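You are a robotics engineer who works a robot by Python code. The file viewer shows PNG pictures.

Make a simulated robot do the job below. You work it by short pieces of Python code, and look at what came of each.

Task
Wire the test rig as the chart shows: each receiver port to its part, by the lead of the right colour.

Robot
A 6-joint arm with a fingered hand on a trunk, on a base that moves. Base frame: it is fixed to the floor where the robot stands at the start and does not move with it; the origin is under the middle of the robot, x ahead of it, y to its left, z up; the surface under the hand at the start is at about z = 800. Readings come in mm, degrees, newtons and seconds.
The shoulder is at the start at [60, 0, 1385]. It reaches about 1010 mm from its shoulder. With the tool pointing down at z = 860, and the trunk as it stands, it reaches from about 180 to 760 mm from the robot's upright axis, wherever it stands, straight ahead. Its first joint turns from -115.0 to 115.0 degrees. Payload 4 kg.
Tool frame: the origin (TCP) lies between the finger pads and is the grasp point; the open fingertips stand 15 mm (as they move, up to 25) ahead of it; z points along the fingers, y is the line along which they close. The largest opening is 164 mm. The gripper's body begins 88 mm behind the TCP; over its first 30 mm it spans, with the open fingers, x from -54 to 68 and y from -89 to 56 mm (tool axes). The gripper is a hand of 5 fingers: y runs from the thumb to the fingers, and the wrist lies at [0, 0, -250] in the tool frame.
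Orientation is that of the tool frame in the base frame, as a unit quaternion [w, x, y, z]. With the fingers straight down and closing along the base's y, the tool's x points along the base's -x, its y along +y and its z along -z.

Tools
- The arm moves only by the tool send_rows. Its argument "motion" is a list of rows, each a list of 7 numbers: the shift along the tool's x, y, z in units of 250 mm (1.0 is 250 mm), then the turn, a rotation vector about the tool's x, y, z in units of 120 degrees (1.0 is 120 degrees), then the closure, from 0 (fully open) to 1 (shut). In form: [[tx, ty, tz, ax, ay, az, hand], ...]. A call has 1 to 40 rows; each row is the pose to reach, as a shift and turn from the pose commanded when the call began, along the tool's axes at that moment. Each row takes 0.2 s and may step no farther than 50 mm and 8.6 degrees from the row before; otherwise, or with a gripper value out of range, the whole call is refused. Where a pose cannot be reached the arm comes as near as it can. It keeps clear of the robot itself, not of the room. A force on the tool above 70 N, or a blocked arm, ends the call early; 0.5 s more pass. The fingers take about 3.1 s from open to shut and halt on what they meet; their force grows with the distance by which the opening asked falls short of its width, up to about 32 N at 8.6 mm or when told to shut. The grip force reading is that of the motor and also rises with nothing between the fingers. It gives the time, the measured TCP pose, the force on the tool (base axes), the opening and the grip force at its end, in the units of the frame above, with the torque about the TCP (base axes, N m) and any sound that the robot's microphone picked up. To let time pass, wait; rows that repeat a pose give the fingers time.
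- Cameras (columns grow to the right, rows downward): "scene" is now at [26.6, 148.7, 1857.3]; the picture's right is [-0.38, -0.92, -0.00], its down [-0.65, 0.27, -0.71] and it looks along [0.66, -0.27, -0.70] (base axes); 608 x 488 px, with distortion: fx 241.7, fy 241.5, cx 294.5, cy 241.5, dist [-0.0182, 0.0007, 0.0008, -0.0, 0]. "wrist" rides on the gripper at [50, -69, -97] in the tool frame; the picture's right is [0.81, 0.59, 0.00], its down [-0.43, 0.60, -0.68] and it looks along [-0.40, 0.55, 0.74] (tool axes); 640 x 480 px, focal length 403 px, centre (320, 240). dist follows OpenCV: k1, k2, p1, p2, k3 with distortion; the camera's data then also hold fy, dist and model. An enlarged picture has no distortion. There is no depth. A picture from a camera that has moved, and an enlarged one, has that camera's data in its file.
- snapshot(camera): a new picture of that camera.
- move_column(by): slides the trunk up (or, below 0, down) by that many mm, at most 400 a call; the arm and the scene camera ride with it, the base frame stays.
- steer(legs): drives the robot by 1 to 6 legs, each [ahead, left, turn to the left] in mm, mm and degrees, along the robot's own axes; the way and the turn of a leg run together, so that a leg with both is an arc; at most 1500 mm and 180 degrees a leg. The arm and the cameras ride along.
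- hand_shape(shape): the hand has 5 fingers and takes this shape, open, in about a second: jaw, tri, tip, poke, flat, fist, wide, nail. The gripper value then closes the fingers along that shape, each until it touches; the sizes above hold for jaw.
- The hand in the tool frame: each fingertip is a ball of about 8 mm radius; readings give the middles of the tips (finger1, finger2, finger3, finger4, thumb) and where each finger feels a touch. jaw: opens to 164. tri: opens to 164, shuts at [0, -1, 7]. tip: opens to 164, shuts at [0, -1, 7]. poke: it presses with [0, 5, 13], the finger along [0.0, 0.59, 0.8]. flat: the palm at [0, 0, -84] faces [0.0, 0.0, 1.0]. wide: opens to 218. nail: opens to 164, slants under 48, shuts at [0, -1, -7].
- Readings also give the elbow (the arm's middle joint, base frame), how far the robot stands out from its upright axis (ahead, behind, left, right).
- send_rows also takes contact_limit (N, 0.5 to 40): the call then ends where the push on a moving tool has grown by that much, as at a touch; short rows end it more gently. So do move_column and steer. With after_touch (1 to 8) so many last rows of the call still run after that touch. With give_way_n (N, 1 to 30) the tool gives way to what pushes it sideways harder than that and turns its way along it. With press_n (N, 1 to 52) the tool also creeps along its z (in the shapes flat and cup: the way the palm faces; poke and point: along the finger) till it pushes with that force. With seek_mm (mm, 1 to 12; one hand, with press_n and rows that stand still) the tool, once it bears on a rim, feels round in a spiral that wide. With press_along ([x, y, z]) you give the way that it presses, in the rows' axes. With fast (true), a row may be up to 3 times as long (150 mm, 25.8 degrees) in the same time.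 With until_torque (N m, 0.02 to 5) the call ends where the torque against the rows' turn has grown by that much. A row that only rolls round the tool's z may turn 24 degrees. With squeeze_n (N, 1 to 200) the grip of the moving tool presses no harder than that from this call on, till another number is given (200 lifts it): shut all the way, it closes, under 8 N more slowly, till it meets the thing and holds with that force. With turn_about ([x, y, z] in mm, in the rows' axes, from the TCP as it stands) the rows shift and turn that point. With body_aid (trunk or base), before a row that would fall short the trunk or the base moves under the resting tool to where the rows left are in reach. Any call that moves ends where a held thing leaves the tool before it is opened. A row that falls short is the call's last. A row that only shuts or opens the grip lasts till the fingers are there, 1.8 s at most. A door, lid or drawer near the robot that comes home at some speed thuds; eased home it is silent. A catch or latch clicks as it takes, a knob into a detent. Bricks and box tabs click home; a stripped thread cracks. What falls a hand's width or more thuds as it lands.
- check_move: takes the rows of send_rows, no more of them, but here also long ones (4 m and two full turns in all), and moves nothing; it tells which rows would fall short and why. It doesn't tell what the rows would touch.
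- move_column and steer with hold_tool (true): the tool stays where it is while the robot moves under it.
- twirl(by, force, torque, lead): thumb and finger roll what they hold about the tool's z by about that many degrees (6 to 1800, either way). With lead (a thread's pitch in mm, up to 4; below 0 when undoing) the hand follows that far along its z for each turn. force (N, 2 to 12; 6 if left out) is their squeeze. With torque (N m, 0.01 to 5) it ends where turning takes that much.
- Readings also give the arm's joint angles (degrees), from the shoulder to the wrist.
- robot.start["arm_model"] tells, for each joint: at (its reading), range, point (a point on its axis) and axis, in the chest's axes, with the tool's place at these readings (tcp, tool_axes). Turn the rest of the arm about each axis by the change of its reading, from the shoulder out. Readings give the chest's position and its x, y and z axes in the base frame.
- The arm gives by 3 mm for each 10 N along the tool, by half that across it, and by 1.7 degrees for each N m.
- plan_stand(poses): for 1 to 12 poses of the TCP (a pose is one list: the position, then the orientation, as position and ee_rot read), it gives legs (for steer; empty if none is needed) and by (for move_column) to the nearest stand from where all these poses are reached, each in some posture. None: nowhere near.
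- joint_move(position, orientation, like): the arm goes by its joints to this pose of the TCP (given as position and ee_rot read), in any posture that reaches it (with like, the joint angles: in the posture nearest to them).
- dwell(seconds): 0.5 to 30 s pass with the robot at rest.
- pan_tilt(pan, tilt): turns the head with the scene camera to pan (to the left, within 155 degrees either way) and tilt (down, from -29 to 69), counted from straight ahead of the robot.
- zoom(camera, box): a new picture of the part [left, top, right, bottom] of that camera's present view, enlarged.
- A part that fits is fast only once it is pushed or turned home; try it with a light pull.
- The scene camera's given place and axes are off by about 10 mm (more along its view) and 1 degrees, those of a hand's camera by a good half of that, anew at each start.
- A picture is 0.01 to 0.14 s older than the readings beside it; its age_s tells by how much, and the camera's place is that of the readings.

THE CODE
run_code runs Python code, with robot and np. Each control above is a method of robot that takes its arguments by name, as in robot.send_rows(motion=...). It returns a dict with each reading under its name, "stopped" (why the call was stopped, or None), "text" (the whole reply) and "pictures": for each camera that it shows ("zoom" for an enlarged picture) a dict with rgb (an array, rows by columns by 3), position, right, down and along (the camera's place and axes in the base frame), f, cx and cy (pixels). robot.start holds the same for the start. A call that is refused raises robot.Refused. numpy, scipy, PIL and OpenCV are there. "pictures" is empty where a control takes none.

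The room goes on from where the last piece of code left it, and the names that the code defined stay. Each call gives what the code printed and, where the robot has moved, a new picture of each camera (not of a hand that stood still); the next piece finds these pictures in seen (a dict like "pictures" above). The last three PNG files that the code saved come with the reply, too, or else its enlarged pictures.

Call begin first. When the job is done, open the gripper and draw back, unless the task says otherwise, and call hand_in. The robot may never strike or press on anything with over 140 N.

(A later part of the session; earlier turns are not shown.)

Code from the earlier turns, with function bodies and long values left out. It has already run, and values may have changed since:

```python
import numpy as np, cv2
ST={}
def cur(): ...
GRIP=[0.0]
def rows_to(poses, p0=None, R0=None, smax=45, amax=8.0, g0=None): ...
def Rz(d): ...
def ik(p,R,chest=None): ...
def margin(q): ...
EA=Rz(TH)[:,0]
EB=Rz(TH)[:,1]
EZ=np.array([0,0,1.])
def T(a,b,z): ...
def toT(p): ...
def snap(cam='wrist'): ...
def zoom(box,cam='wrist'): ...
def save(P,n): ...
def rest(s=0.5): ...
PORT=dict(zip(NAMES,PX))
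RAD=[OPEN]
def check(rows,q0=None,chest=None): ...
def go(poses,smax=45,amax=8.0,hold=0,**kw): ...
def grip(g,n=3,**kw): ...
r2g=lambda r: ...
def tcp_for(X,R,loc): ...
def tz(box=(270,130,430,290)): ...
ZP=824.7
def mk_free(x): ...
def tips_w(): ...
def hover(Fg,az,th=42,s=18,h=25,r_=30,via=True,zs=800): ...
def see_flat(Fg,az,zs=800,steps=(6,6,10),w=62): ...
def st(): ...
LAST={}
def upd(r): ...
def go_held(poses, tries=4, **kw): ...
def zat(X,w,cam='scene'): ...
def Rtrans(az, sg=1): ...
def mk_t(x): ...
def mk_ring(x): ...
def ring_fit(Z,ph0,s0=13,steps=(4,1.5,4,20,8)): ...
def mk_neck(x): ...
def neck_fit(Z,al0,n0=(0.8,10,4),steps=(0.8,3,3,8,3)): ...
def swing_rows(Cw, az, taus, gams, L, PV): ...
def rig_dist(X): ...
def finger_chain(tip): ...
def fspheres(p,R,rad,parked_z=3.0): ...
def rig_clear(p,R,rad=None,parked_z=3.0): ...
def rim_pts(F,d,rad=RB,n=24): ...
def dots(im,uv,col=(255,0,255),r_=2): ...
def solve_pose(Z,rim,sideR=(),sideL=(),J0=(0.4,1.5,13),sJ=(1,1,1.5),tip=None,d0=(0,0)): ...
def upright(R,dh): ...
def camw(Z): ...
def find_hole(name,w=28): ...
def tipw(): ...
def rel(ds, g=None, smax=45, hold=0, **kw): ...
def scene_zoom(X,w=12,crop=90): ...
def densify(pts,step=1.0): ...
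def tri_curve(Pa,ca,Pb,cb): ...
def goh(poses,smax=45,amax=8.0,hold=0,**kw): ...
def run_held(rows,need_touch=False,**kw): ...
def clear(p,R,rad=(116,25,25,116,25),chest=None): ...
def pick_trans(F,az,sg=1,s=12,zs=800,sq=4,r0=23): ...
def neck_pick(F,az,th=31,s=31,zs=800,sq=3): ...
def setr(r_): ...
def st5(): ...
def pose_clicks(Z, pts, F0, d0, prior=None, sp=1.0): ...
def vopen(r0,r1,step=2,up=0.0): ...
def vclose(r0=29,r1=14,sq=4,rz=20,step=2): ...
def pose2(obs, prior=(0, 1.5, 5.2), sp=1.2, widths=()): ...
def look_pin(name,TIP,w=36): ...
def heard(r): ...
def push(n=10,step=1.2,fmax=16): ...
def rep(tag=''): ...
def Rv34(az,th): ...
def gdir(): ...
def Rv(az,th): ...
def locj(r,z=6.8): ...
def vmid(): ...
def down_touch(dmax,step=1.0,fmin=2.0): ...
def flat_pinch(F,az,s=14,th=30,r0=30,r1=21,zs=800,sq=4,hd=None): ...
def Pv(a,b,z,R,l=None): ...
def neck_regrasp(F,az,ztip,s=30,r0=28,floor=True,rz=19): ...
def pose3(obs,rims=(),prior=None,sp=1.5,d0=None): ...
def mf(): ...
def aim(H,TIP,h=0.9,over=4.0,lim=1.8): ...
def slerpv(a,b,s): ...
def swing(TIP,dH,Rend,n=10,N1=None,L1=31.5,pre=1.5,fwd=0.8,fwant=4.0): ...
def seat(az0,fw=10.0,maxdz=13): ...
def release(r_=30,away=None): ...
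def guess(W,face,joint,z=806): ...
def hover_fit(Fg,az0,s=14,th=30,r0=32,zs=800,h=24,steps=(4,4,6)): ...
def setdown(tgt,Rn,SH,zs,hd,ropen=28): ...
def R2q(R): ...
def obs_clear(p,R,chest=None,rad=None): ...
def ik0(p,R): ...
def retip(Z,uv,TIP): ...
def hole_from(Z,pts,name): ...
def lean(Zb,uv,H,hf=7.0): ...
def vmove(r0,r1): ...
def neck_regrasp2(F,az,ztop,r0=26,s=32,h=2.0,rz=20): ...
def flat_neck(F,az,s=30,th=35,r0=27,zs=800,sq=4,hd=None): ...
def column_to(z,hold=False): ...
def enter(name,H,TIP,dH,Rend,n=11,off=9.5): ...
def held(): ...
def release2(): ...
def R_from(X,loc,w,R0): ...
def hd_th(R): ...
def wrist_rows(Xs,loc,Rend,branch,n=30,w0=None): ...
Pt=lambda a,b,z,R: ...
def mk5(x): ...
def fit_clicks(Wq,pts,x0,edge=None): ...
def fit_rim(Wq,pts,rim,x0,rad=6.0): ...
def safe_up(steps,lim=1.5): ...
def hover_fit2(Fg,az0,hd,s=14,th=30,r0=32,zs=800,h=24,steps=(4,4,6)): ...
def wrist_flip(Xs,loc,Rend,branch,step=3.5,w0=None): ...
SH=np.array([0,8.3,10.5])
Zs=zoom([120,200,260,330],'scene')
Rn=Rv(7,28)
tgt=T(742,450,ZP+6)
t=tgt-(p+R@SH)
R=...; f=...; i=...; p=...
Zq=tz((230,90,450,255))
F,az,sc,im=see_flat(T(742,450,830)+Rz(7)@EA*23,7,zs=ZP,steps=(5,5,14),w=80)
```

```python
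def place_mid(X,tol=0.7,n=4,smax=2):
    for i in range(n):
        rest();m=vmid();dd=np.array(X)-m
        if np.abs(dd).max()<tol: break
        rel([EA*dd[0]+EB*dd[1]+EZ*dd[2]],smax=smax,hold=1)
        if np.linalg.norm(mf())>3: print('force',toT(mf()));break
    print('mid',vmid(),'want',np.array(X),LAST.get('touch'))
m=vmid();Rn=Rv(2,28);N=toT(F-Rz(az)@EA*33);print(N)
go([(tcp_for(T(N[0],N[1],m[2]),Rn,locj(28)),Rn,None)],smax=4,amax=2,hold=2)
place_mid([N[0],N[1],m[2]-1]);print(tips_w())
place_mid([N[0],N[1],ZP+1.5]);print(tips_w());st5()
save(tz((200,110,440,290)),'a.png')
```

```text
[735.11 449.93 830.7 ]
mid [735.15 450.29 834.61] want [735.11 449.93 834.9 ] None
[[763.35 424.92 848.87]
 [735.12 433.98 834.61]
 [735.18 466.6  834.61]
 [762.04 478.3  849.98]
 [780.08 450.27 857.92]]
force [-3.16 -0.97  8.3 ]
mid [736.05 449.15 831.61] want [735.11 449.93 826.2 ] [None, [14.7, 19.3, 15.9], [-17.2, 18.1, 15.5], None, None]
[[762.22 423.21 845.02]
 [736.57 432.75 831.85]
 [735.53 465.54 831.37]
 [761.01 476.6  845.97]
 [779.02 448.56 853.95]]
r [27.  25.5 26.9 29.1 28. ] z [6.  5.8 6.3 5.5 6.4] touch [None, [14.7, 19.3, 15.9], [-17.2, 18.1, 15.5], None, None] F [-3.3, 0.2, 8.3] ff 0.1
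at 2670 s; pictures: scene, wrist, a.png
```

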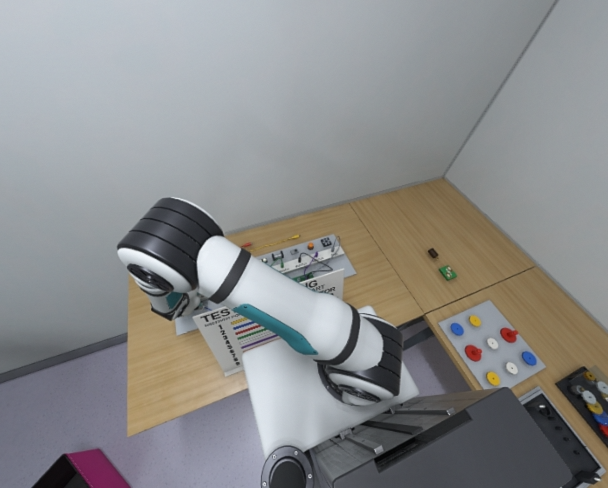

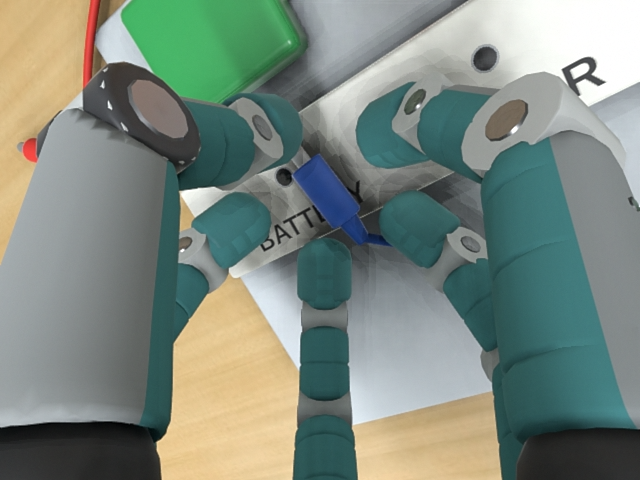

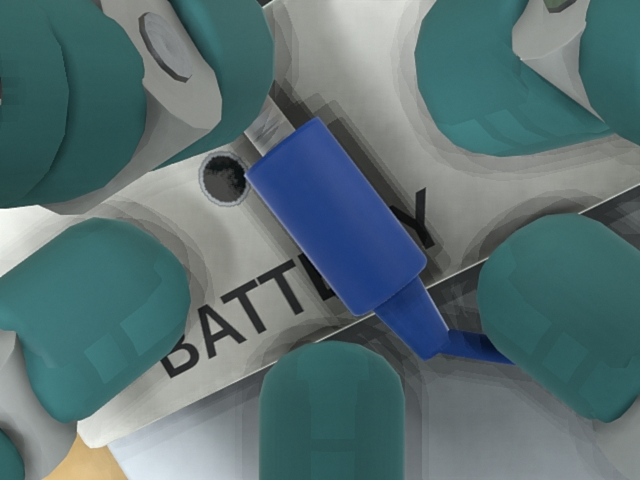

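```python
rel([EZ*3.0],hold=1);rest();st5()
place_mid([735.3,450.0,833.0])
rows=[[*map(float,(locj(28)-locj(r_))/250),0,0,0,r2g(r_)] for r_ in (26,24,22,20,18,16,15,15,15)]
upd(robot.send_rows(motion=rows,squeeze_n=3));GRIP[0]=r2g(15);setr(15);st5();print(tips_w())
save(tz((200,110,440,290)),'a.png')
```

```text
r [27.  27.5 28.9 29.1 28. ] z [6.  6.5 6.9 5.5 6.4] touch [None, [15.9, 20.9, 16.4], None, None, None] F [-1.04, 0.34, 5.48] ff 0.0
mid [733.73 451.27 834.03] want [735.3 450.  833. ] None
r [14.2 13.  13.  13.9 13.9] z [6.5 5.3 5.5 5.7 6.2] touch None F [-0.32, 0.16, 0.3] ff 0.0
[[748.26 436.11 839.46]
 [734.89 442.06 833.84]
 [734.62 457.06 833.82]
 [746.98 463.28 840.32]
 [756.8  449.84 844.67]]
at 2679 s; pictures: scene, wrist, a.png
```

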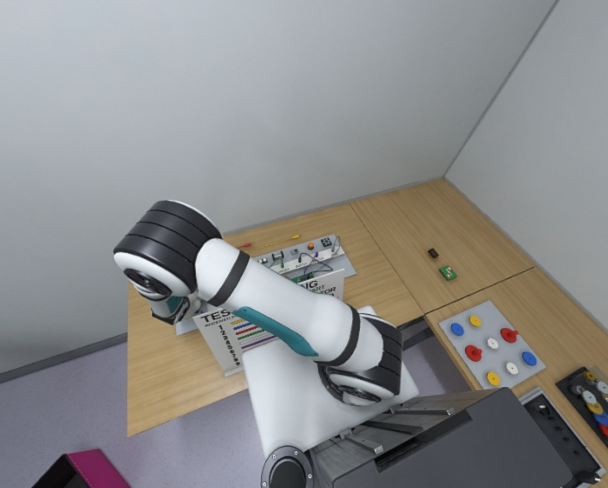

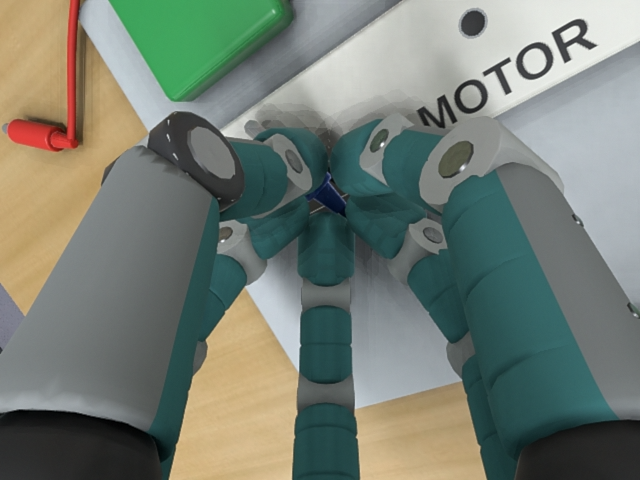

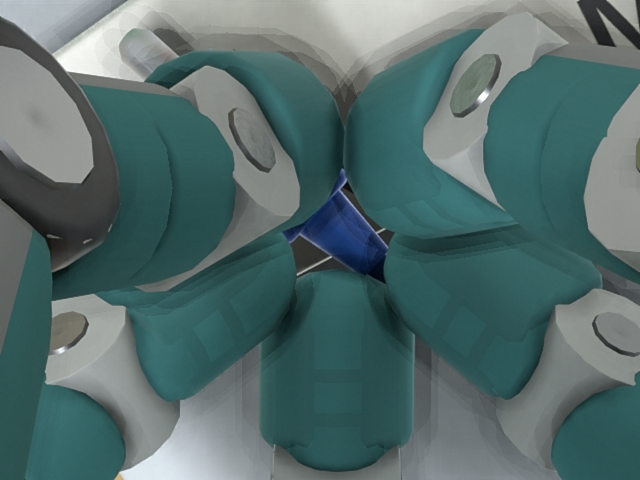

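```python
vopen(15,28,up=1.5);rest()
F,az,sc,im=see_flat(T(768,462,830),22,zs=ZP,steps=(6,7,16),w=80);print('fit',toT(F),round(az,1),round(sc,2),vmid());save(im,'a.png')
```

```text
None
r [28.6 28.3 27.4 27.2 28.3] z [5.8 7.8 7.4 6.  6.7] touch None F [-0.23, 0.45, -0.14] ff 0.0
fit [763.27 474.04 830.7 ] 33.4 0.46 [734.1  450.15 834.21]
at 2683 s; pictures: scene, wrist, a.png
```

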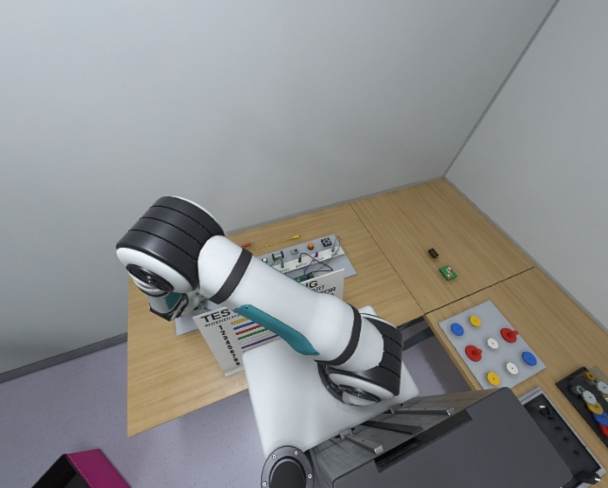

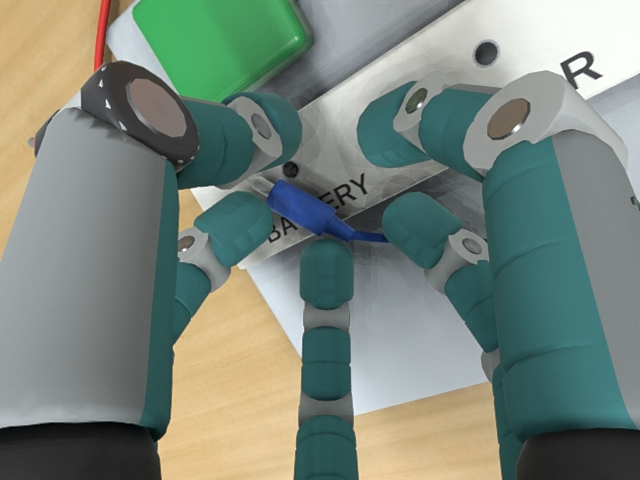

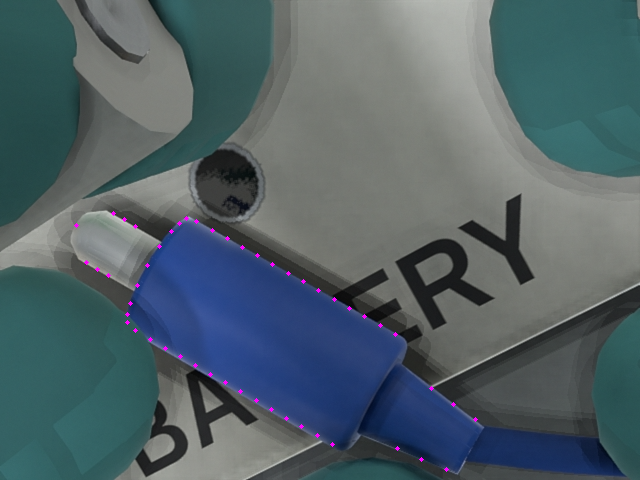

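```python
rel([EZ*16],hold=1)
X=F-Rz(az)@EA*13;X[2]=ZP+8
Rp=Rv(25,24);setr(28);print(clear(tcp_for(X,Rp,locj(28)),Rp,(28,)*5),ik(tcp_for(X,Rp,locj(28)),Rp))
go([(tcp_for(X+EZ*22,Rp,locj(28)),Rp,None)],smax=6,amax=2,hold=2);rest();print(ST['joint angles'])
Rp=flat_pinch(F,az,s=13,th=24,r0=28,zs=ZP,hd=25)
rel([EZ*4,EZ*12],hold=2);print(held());st5()
Zp=tz((230,130,450,295));save(Zp,'a.png')
```

```text
56.6859739457537 [array([-46.24,  50.63,   0.  , 105.92, -84.86,   8.45, -75.63]), array([-46.24,  50.63,   0.  , 105.92,  95.14,  -8.45, 104.37])]
[-46.5, 47.9, 0.0, 107.0, 106.7, -9.1, 92.9]
rig [14.01  1.27  1.27 14.01 22.18]
err [-1.09 -0.08]
down 5.0 [753.62 465.77 833.23]
r [28.6 26.3 27.  27.2 28.3] z [5.8 4.6 6.7 6.  6.7] touch [None, [11.8, 23.9, 15.2], [-11.0, 23.4, 14.7], None, None] F [-0.1, -0.2, 2.6] ff 0.1
None
r [12.1 16.1 16.3 12.8 13.9] z [4.2 4.9 5.2 2.9 5. ] touch [None, [5.0, 11.5, 6.3], [-6.0, 11.1, 6.8], None, None] F [0.5, -0.6, 0.1] ff 4.0
True
r [12.1 16.1 16.3 12.8 13.9] z [4.2 4.9 5.2 2.9 5. ] touch [None, [6.3, 11.4, 5.9], [-5.9, 11.6, 7.0], None, None] F [0.34, 0.43, -0.24] ff 3.6
at 2700 s; pictures: scene, wrist, a.png
```

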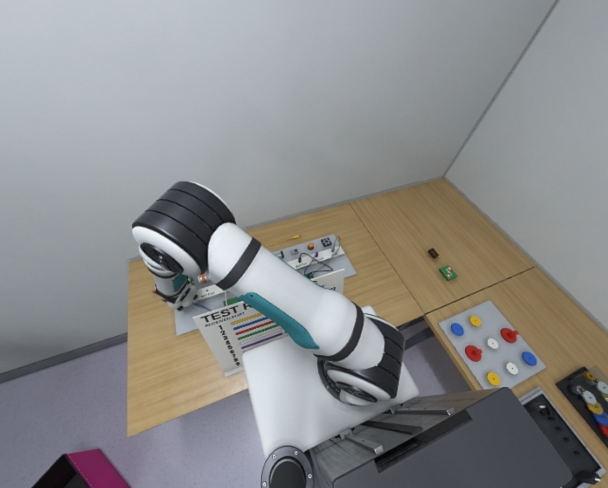

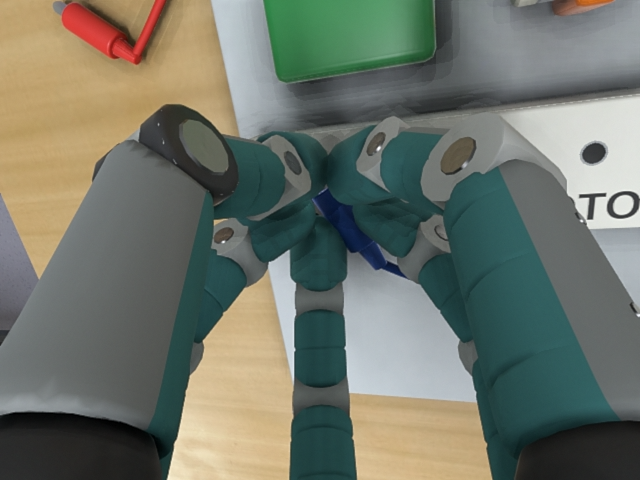

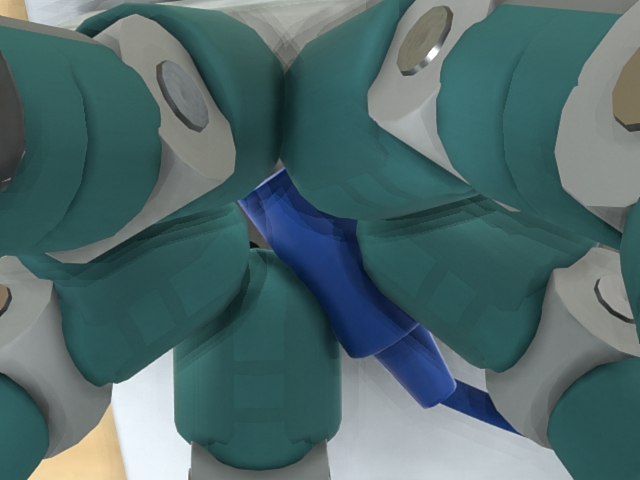

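```python
Fh,dh,res=pose_clicks(Zp,[(-24,(382,327)),(-34,(438,394))],[0,0,12],-gdir()*0.9+[0,0,.4],prior=[0,11.4,6.6],sp=0.7)
print(Fh,dh,res,'pitch',np.degrees(np.arcsin(dh[2])),'yaw',np.degrees(np.arctan2(dh[0],-dh[1])))
SH=Fh-24*dh;print(SH)
Rn=Rv(2,24);print(toT(Rn@dh))
tgt=T(740.3,447,ZP+6)
F,az,sc=setdown(tgt,Rn,SH,ZP,6,28)
```

```text
[-3.91  1.16 16.32] [-0.26 -0.7   0.67] 0.13802765249133234 pitch 41.984117315285886 yaw -20.231451946476
[ 2.25 17.9   0.26]
[ 0.9   0.29 -0.33]
down 1.0 [746.71 449.46 833.65]
r [12.1 16.1 16.3 12.8 13.9] z [4.2 4.9 5.2 2.9 5. ] touch [None, [6.5, 10.5, 6.0], [-6.6, 10.2, 6.8], None, None] F [-0.7, -1.1, 1.6] ff 4.1
None
r [27.7 29.2 27.8 27.4 28.7] z [6.4 7.  5.5 5.6 6.2] touch None F [-0.02, 0.01, 0.22] ff 0.0
fit [758.24 450.64 830.7 ] 5.7 0.48 [747.2  447.24 834.05]
at 2708 s; pictures: scene, wrist, a.png
```

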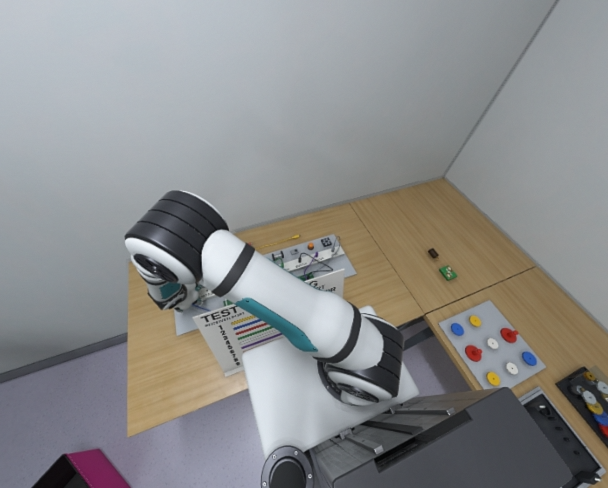

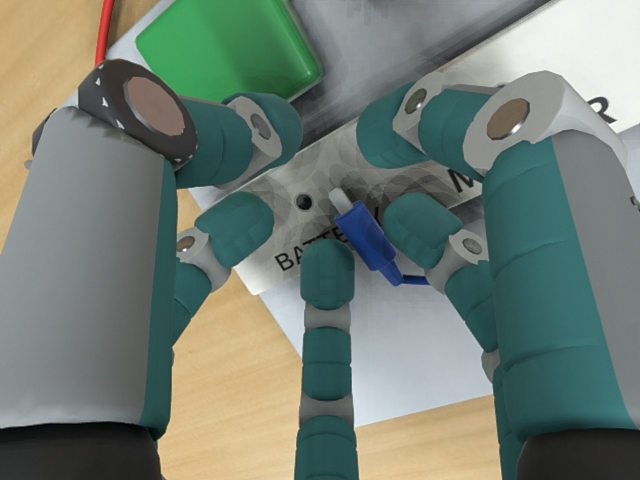

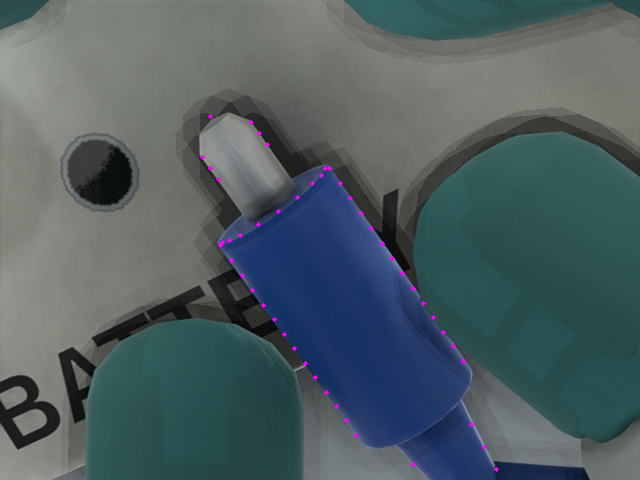

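```python
m=vmid();Rn=Rv(4,28);N=toT(F-Rz(az)@EA*32);print(N);setr(28)
P=[(tcp_for(T(m[0],N[1]+1.5,m[2]+1.5),Rn,locj(28)),Rn,None),(tcp_for(T(N[0],N[1],m[2]+1.5),Rn,locj(28)),Rn,None)];print(check(rows_to(P)))
go(P,smax=4,amax=2,hold=2)
place_mid([N[0],N[1],m[2]]);
place_mid([N[0],N[1],ZP+1.5]);print(tips_w());st5()
save(tz((200,110,440,290)),'a.png')
```

```text
[726.4  447.44 830.7 ]
{'ok': True, 'margin': np.float64(36.2), 'step': np.float64(16.9), 'clear': np.float64(19.3), 'q': array([-51.48,  49.2 ,   0.  , 110.77,  90.32, -20.22, 133.6 ])}
mid [726.2  447.37 833.48] want [726.4  447.44 834.05] None
mid [725.22 447.78 825.98] want [726.4  447.44 826.2 ] None
[[755.88 424.46 840.62]
 [726.6  431.79 825.96]
 [723.84 463.77 825.99]
 [750.75 476.43 840.69]
 [770.91 451.7  849.86]]
r [27.7 28.3 27.8 27.4 28.7] z [6.4 5.8 5.5 5.6 6.2] touch None F [-0.2, -0.6, 0.9] ff 0.0
at 2719 s; pictures: scene, wrist, a.png
```

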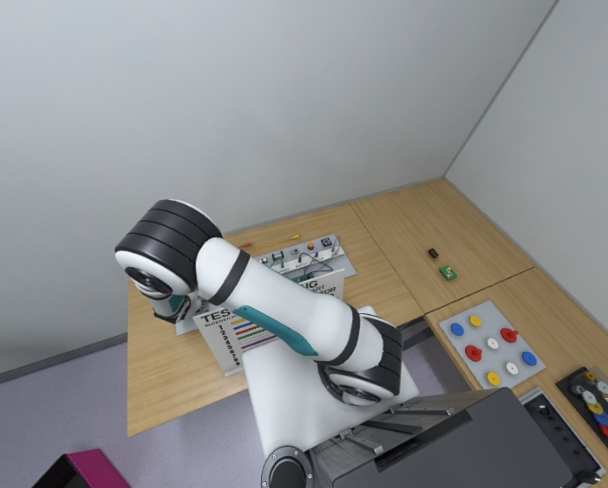

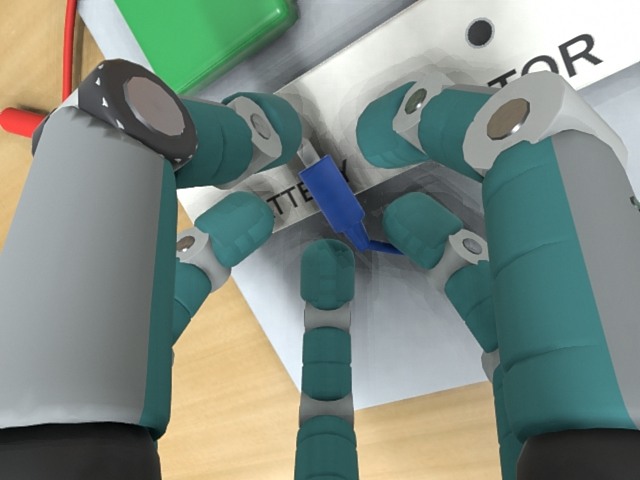

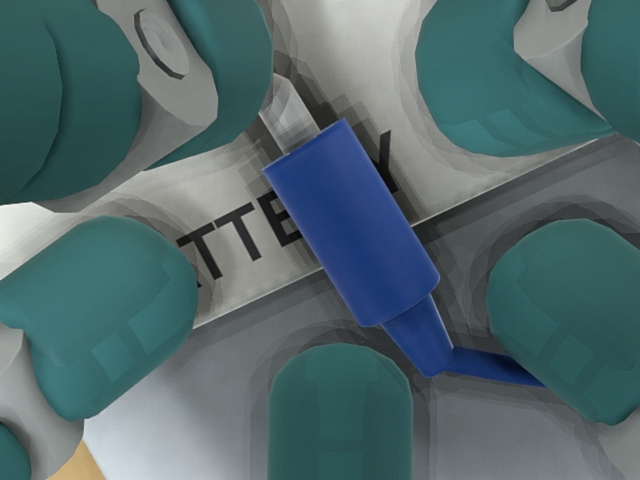

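```python
N=toT(F-Rz(az)@EA*31)
place_mid([N[0],N[1]-0.5,ZP+0.8])
vclose(28,14,4,19)
save(tz((230,130,450,295)),'a.png')
```

```text
mid [728.33 447.72 827.2 ] want [727.4  447.04 825.5 ] None
None
r [13.5 13.6 14.4 13.4 17.7] z [4.8 5.  6.1 5.4 6.1] touch [None, [4.2, 7.9, 5.0], [-4.1, 8.2, 4.9], None, [0.5, -15.3, 12.0]] F [-0.2, 0.1, 0.4] ff 2.8
at 2726 s; pictures: scene, wrist, a.png
```

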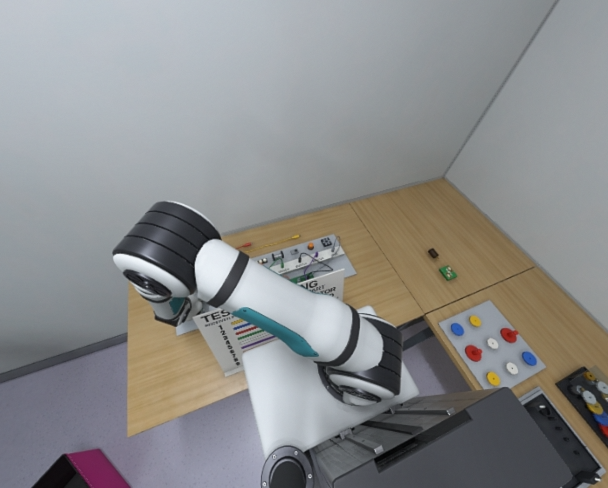

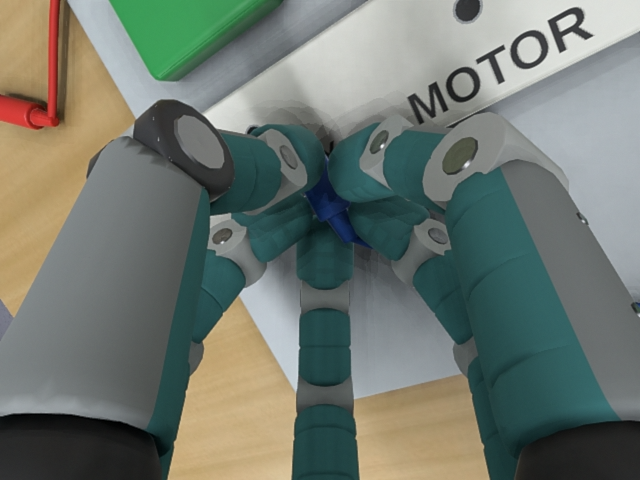

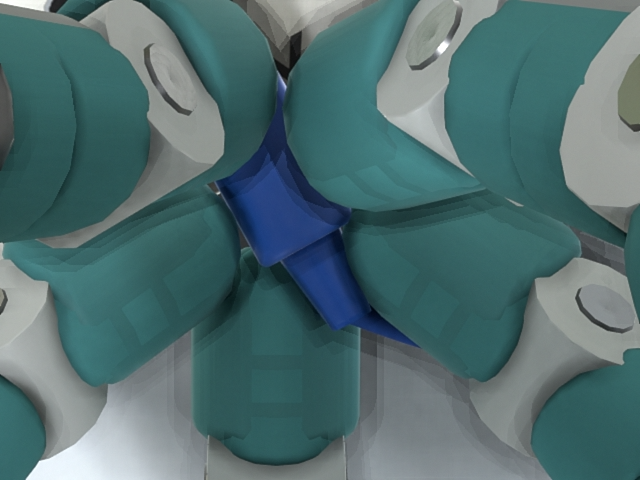

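```python
rel([EZ*4,EZ*12,EZ*28],smax=6,hold=2);st5()
grip(1.0,n=5,squeeze_n=6.5);st5()
Zq=tz((230,90,450,255));save(Zq,'a.png')
```

```text
r [13.5 13.6 14.3 13.4 17.7] z [4.8 5.  6.3 5.4 6.1] touch [None, [4.2, 7.7, 4.9], [-4.0, 8.8, 6.3], None, [0.3, -14.3, 13.3]] F [-0.05, -0.02, -0.15] ff 2.7
r [12.8 13.6 14.3 12.2 17.7] z [2.8 5.  6.3 4.5 6.1] touch [[6.5, 0.5, 6.3], [5.9, 6.4, 6.4], [-4.9, 7.5, 5.3], [-5.3, -0.6, 6.1], [0.8, -15.7, 13.3]] F [-0.02, 0.19, -0.04] ff 4.3
at 2729 s; pictures: scene, wrist, a.png
```

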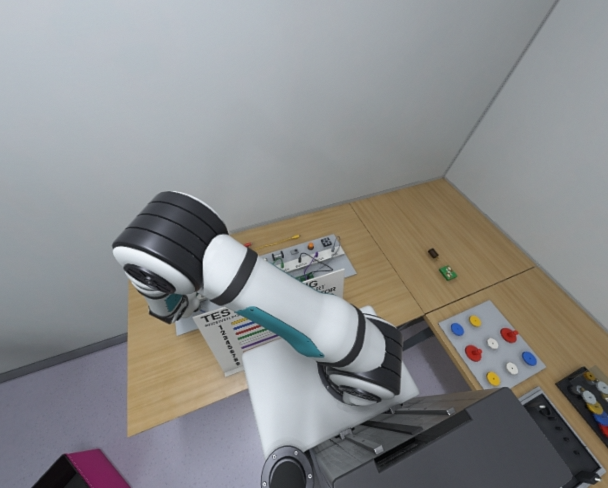

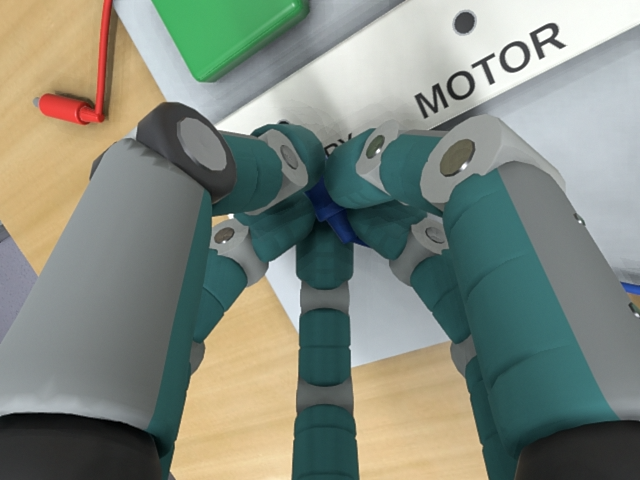

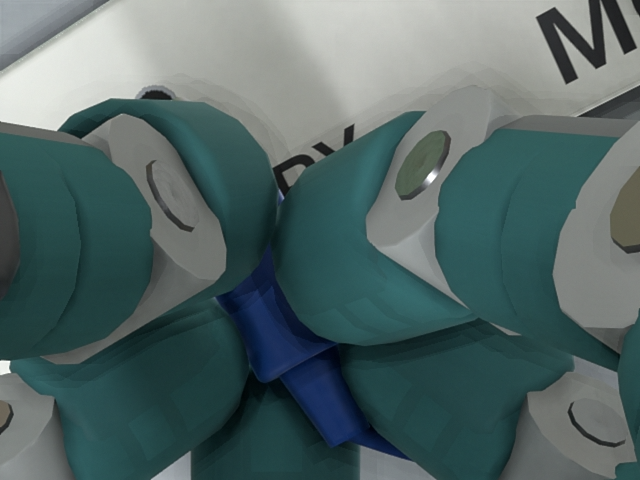

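```python
import types
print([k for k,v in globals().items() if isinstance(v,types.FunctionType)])
for hd in (0,8,15):
    for th in (20,15,10,5,0):
        Rn=Rv(hd,th);pp=T(712,447,838);q=ik(pp,Rn)[1];print(hd,th,q[4:].round(0),round(margin(q)),round(clear(pp,Rn,RAD[0])))
Zp=tz((230,130,450,295));save(Zp,'a.png')
```

```text
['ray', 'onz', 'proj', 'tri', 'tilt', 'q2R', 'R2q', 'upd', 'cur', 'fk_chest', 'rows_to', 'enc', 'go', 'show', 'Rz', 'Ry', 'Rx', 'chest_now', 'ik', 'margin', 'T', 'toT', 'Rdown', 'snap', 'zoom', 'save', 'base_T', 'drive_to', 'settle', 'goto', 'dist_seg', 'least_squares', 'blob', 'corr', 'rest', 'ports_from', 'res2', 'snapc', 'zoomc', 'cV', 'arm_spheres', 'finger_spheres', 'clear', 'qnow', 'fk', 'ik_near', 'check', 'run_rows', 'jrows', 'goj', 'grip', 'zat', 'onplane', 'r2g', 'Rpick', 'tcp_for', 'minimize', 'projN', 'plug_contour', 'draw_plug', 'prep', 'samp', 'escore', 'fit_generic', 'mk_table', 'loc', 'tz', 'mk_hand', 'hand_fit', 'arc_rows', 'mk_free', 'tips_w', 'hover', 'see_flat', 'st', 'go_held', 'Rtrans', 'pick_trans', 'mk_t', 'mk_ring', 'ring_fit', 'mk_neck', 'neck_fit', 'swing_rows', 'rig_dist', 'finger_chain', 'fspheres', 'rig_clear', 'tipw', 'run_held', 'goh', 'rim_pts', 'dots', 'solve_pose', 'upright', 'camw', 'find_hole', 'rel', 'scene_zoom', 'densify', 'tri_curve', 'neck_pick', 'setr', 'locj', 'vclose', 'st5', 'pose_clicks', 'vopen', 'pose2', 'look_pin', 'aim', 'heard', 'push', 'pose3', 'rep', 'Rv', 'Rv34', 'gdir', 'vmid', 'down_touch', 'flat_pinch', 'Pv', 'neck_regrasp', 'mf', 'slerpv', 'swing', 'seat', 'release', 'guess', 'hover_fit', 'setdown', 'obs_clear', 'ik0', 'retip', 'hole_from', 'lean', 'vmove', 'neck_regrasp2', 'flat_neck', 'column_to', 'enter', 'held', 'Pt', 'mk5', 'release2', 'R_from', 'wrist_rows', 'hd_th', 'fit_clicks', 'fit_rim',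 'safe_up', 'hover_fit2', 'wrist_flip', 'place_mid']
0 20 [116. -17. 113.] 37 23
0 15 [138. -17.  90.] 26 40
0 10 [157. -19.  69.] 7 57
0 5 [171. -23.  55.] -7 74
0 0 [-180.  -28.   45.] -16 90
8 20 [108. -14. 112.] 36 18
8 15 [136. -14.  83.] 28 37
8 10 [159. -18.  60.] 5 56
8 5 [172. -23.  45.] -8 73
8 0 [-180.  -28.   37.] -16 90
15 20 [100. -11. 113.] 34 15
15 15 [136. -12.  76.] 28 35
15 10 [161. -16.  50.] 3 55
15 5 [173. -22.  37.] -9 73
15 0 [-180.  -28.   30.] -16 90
at 2729 s; pictures: a.png
```

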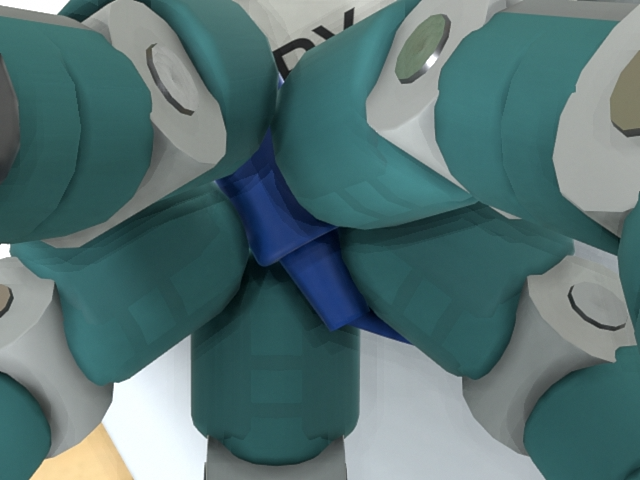

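```python
Fh,dh,res=pose_clicks(Zp,[(-24,(303,237)),(-34,(349,318))],[0,-15,18],-gdir()*0.87+[0,0,.5],prior=[0,-15.5,18.3],sp=0.7)
print(Fh,dh,res,'pitch',np.degrees(np.arcsin(dh[2])));TIP=Fh+6.9*dh;print(TIP,Fh-24*dh)
Rn=Rv(4,12);tp=T(731,447,817)
P=[(tcp_for(tp+EZ*25,Rn,TIP),Rn,None),(tcp_for(tp,Rn,TIP),Rn,None)];print(check(rows_to(P)),rig_clear(P[-1][0]+EA*9,Rn))
goh(P,smax=5,amax=2.5,hold=2);rest()
for i in range(16):
    rel([EA*1.0],hold=1);f=toT(mf())
    if f[0]<-1.8: break
p,R=cur();print(i,f,toT(p+R@TIP));st5()
```

```text
[  0.14 -14.74  17.28] [-0.11 -0.65  0.75] 0.24629327386084882 pitch 48.84412509433893
[ -0.64 -19.21  22.47] [ 2.83  0.83 -0.79]
{'ok': True, 'margin': np.float64(11.8), 'step': np.float64(22.1), 'clear': np.float64(29.4), 'q': array([-48.78,  49.69,   0.  , 107.44, 148.93, -16.39,  74.2 ])} [12.44 11.97 11.97 14.25  5.25]
12 [-2.53 -0.95  0.4 ] [742.99 446.17 817.75]
r [11.3 14.2 12.8 11.8 12.2] z [3.3 5.2 5.6 3.8 4.7] touch [[5.4, -1.5, 4.4], [5.0, 6.2, 5.2], [-4.9, 6.1, 6.1], [-6.1, -2.2, 5.0], None] F [-2.7, 0.0, 0.4] ff 6.2
at 2740 s; pictures: scene, wrist
```

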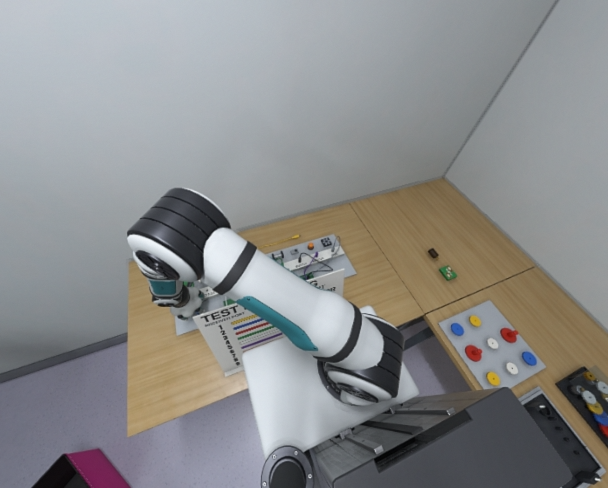

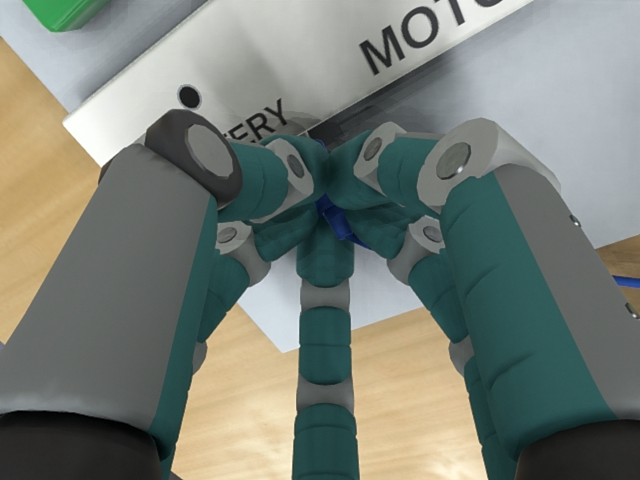

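```python
rel([-EA*6,-EA*8+EZ*20,-EA*5+EZ*45],smax=6,hold=2);rest();st5()
Za=tz((255,85,355,160)); Zb=tz((280,175,380,250));save(Za,'a.png');save(Zb,'b.png')
```

```text
r [11.4 12.9 12.5 11.8 12.2] z [4.1 4.7 5.  3.8 4.7] touch [[6.8, -3.6, 4.8], [4.4, 6.5, 6.4], [-4.0, 6.0, 5.6], [-6.2, -2.4, 6.2], None] F [-0.1, 0.05, 0.17] ff 4.6
at 2743 s; pictures: scene, wrist, a.png, b.png
```

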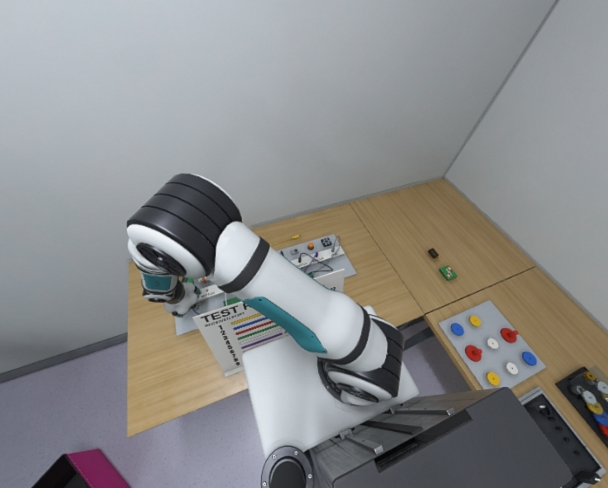

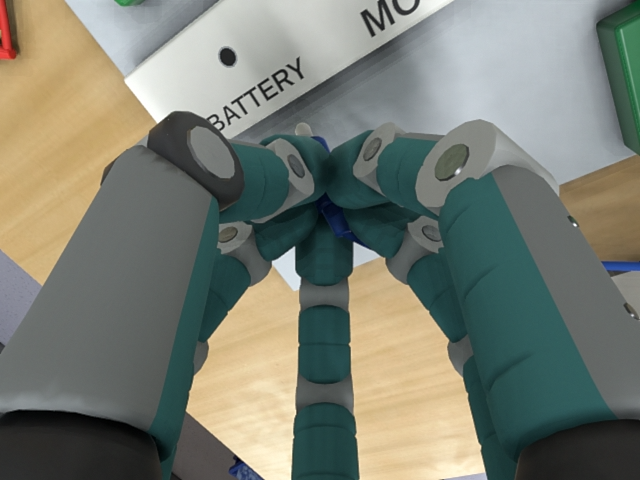

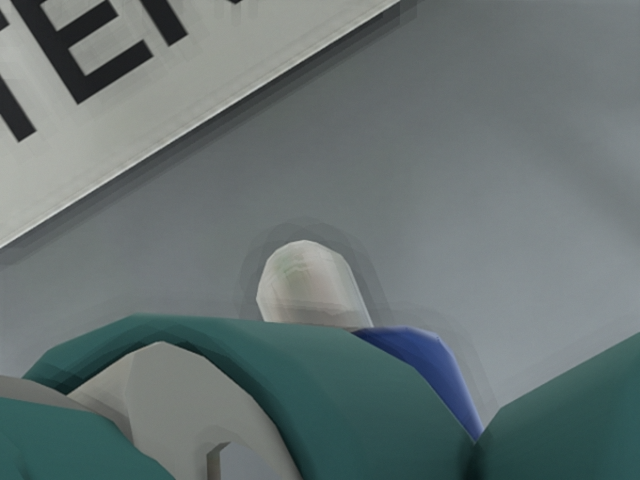

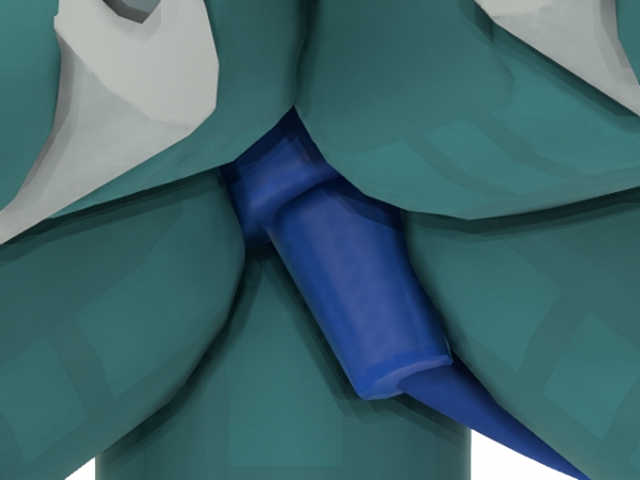

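```python
F,d=pose3([(Za,6.9,(303,287)),(Zb,-34,(405,375))],prior=[0,6,5.5])
TIP=F+6.9*d;dH=d
for hd in (115,130,145,156,170,185,200):
    out=[]
    for th in (-14,-10,-5,0):
        Rn=Rv(hd,th);pp=tcp_for(PORT['2']+EZ*3,Rn,TIP);q=ik(pp,Rn)[0]
        out.append((th,round(clear(pp,Rn,RAD[0])),round(margin(q)),round(q[5])))
    print(hd,out)
```

```text
F [ -0.09 -10.    26.8 ] d [ 0.  -0.6  0.8] tilt 36.8 tip [ -0.07 -14.13  32.32] J [-0.19 10.36 -0.44] res 0.09
115 [(-14, 48, 24, 24), (-10, 56, 23, 20), (-5, 66, 23, 17), (0, 75, 22, 16)]
130 [(-14, 36, 22, 20), (-10, 49, 22, 17), (-5, 64, 22, 16), (0, 78, 23, 16)]
145 [(-14, 27, 19, 16), (-10, 43, 20, 14), (-5, 62, 22, 14), (0, 81, 23, 17)]
156 [(-14, 22, 18, 13), (-10, 40, 19, 12), (-5, 61, 21, 13), (0, 82, 24, 17)]
170 [(-14, 18, 16, 10), (-10, 38, 18, 9), (-5, 60, 21, 12), (0, 81, 24, 17)]
185 [(-14, 18, 14, 7), (-10, 37, 17, 6), (-5, 54, 21, 11), (0, 67, 25, 17)]
200 [(-14, 20, 13, 5), (-10, 34, 17, 3), (-5, 46, 21, 10), (0, 58, 25, 18)]
at 2743 s; pictures: none, as the robot has not moved
```

```python
LJ=locj(9,5.5);setr(15)
Rend=Rv(85,14)
rows=wrist_flip([T(705,450,905),T(700,440,930)],LJ,Rend,0);print(check(rows));print([hd_th(r[1]) for r in rows])
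try:
    r=run_held(rows+[rows[-1]]*2)
except Exception as ex: print('EX',ex)
rest();print(ST['joint angles'],hd_th(cur()[1]),held());st5()
```

```text
wrist [155. -21.  67.] -> [ 26.  23. 113.] 39 max step 5.6
{'ok': True, 'margin': np.float64(12.1), 'step': np.float64(6.0), 'clear': np.float64(28.5), 'q': array([-40.77,  34.85,   0.  , 114.06,  25.86,  22.91, 112.6 ])}
[(6, 13, 13), (9, 14, 14), (11, 15, 15), (14, 16, 16), (16, 17, 17), (18, 18, 18), (21, 18, 18), (23, 19, 19), (25, 20, 20), (27, 20, 20), (30, 21, 21), (32, 21, 21), (34, 21, 21), (36, 22, 22), (38, 22, 22), (40, 22, 22), (42, 22, 22), (44, 23, 23), (41, 23, 23), (43, 23, 23), (45, 23, 23), (47, 23, 23), (49, 23, 23), (51, 23, 23), (53, 23, 23), (55, 22, 23), (57, 22, 22), (59, 22, 22), (61, 21, 22), (64, 21, 21), (66, 21, 21), (68, 20, 20), (70, 19, 20), (73, 19, 19), (75, 18, 18), (78, 17, 17), (80, 16, 16), (83, 15, 15), (85, 14, 14)]
[-40.9, 34.7, 0.0, 114.2, 25.9, 22.8, 112.4] (85, 14, 14) True
r [11.4 12.9 12.5 11.8 12.2] z [4.1 4.7 5.  3.8 4.7] touch [[6.1, -2.6, 4.4], [4.1, 6.0, 5.0], [-4.1, 6.1, 5.7], [-6.2, -3.1, 6.4], None] F [0.16, 0.2, -0.28] ff 4.6
at 2753 s; pictures: scene, wrist
```

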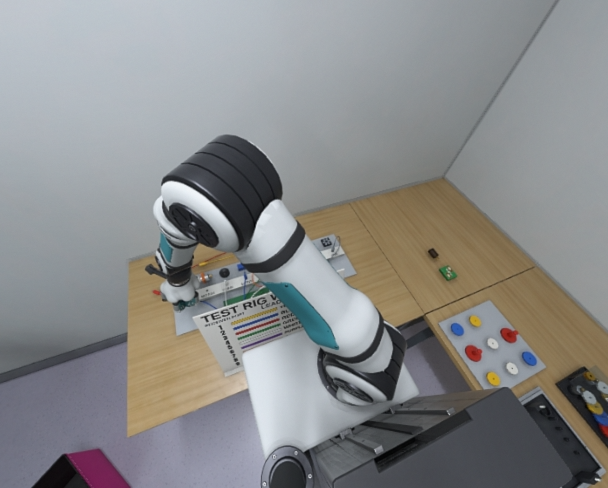

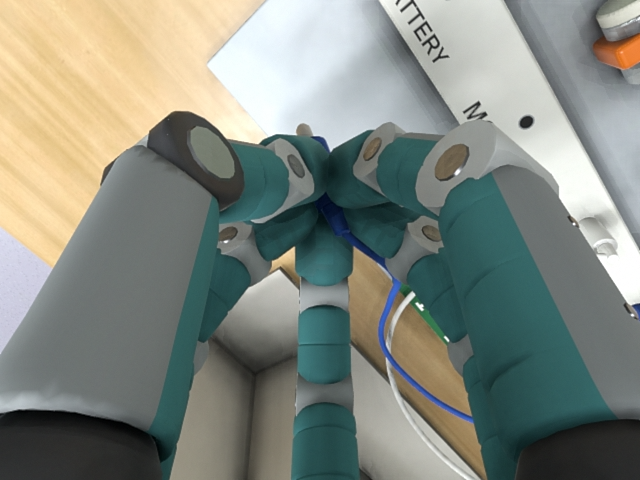

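```python
P=[Pv(700,380,955,Rv(110,5)),Pv(695,310,955,Rv(128,-5)),Pv(693,266,935,Rv(135,-10))]
c=check(rows_to(P));print(c)
goh(P,smax=12,amax=4,hold=2);rest();st5()
Zs=zat(PORT['2']+EZ*50,70,'scene');save(Zs,'a.png')
```

```text
{'ok': True, 'margin': np.float64(17.8), 'step': np.float64(8.0), 'clear': np.float64(50.4), 'q': array([-35.35,  26.41,   0.  , 129.21, -24.22,  24.5 , 102.48])}
r [11.4 12.9 12.5 11.8 12.2] z [4.1 4.7 5.  3.8 4.7] touch [[5.6, -2.9, 5.1], [4.7, 4.3, 6.5], [-3.6, 6.0, 4.8], [-6.5, -2.9, 5.5], None] F [-0.02, 0.44, -0.11] ff 4.0
at 2757 s; pictures: scene, wrist, a.png
```

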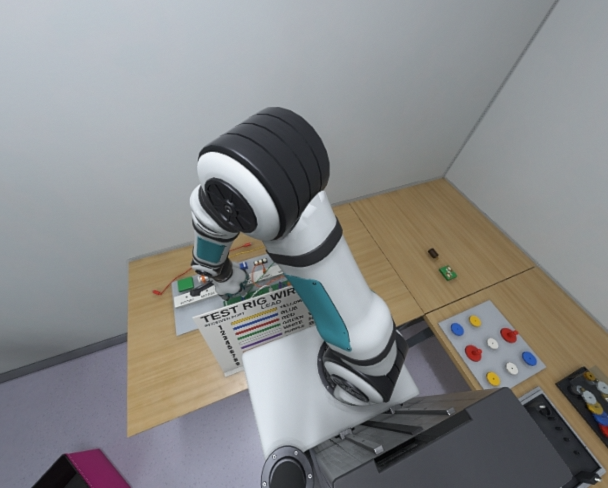

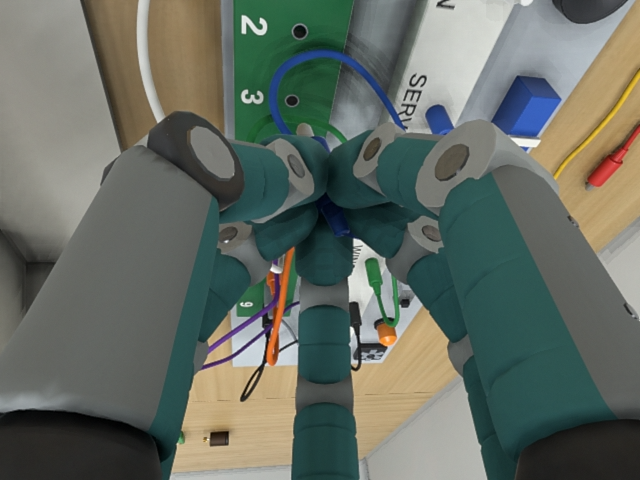

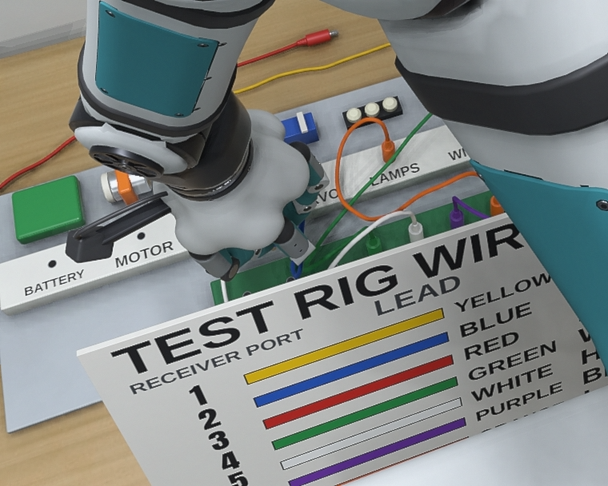

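```python
p,R=cur();print(toT(p+R@TIP))
H,im=find_hole('2')
t=H+EZ*50-(p+R@TIP);print(toT(t))
rel([t],smax=6,hold=2);rest();st5()
Zs=zat(PORT['2']+EZ*40,45,'scene');save(Zs,'a.png')
```

```text
[680.23 278.52 907.51]
hole 2 [0.41 0.08 3.26] 0.72
[  4.24  -2.59 -32.82]
r [11.4 12.9 12.5 11.8 12.2] z [4.1 4.7 5.  3.8 4.7] touch [[5.7, -2.4, 4.7], [3.4, 4.4, 6.0], [-4.3, 5.5, 4.8], [-5.8, -3.4, 6.5], None] F [-0.19, -0.18, 0.08] ff 4.8
at 2759 s; pictures: scene, wrist, a.png
```

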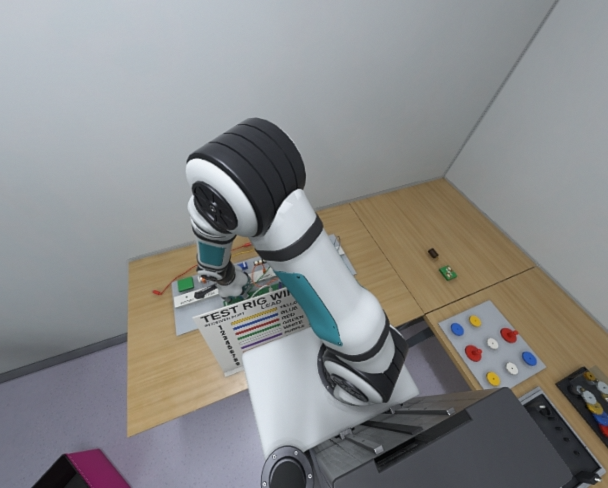

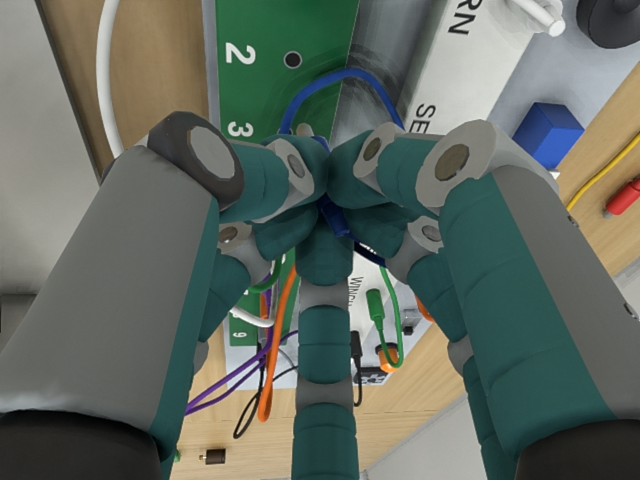

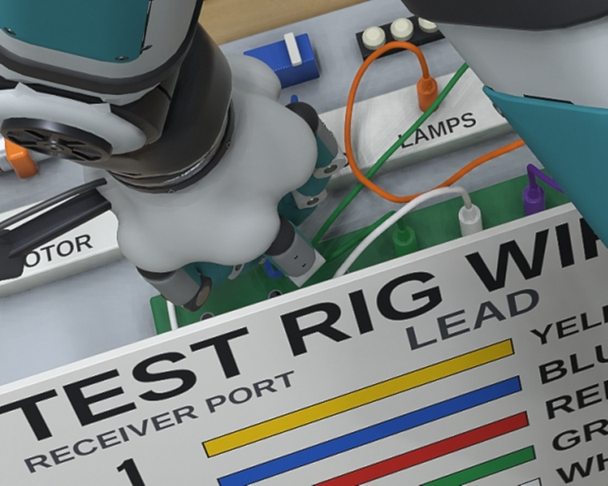

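```python
rel([-EZ*25],smax=5,hold=2);rest();st5()
Zs=zat(PORT['2']+EZ*30,40,'scene');save(Zs,'a.png')
```

```text
r [11.4 12.9 12.5 11.8 12.2] z [4.1 4.7 5.  3.8 4.7] touch [[6.2, -1.9, 5.1], [3.3, 5.3, 4.2], [-4.0, 6.7, 5.0], [-6.3, -2.8, 5.8], None] F [-0.18, 0.48, -0.25] ff 4.4
at 2761 s; pictures: scene, wrist, a.png
```

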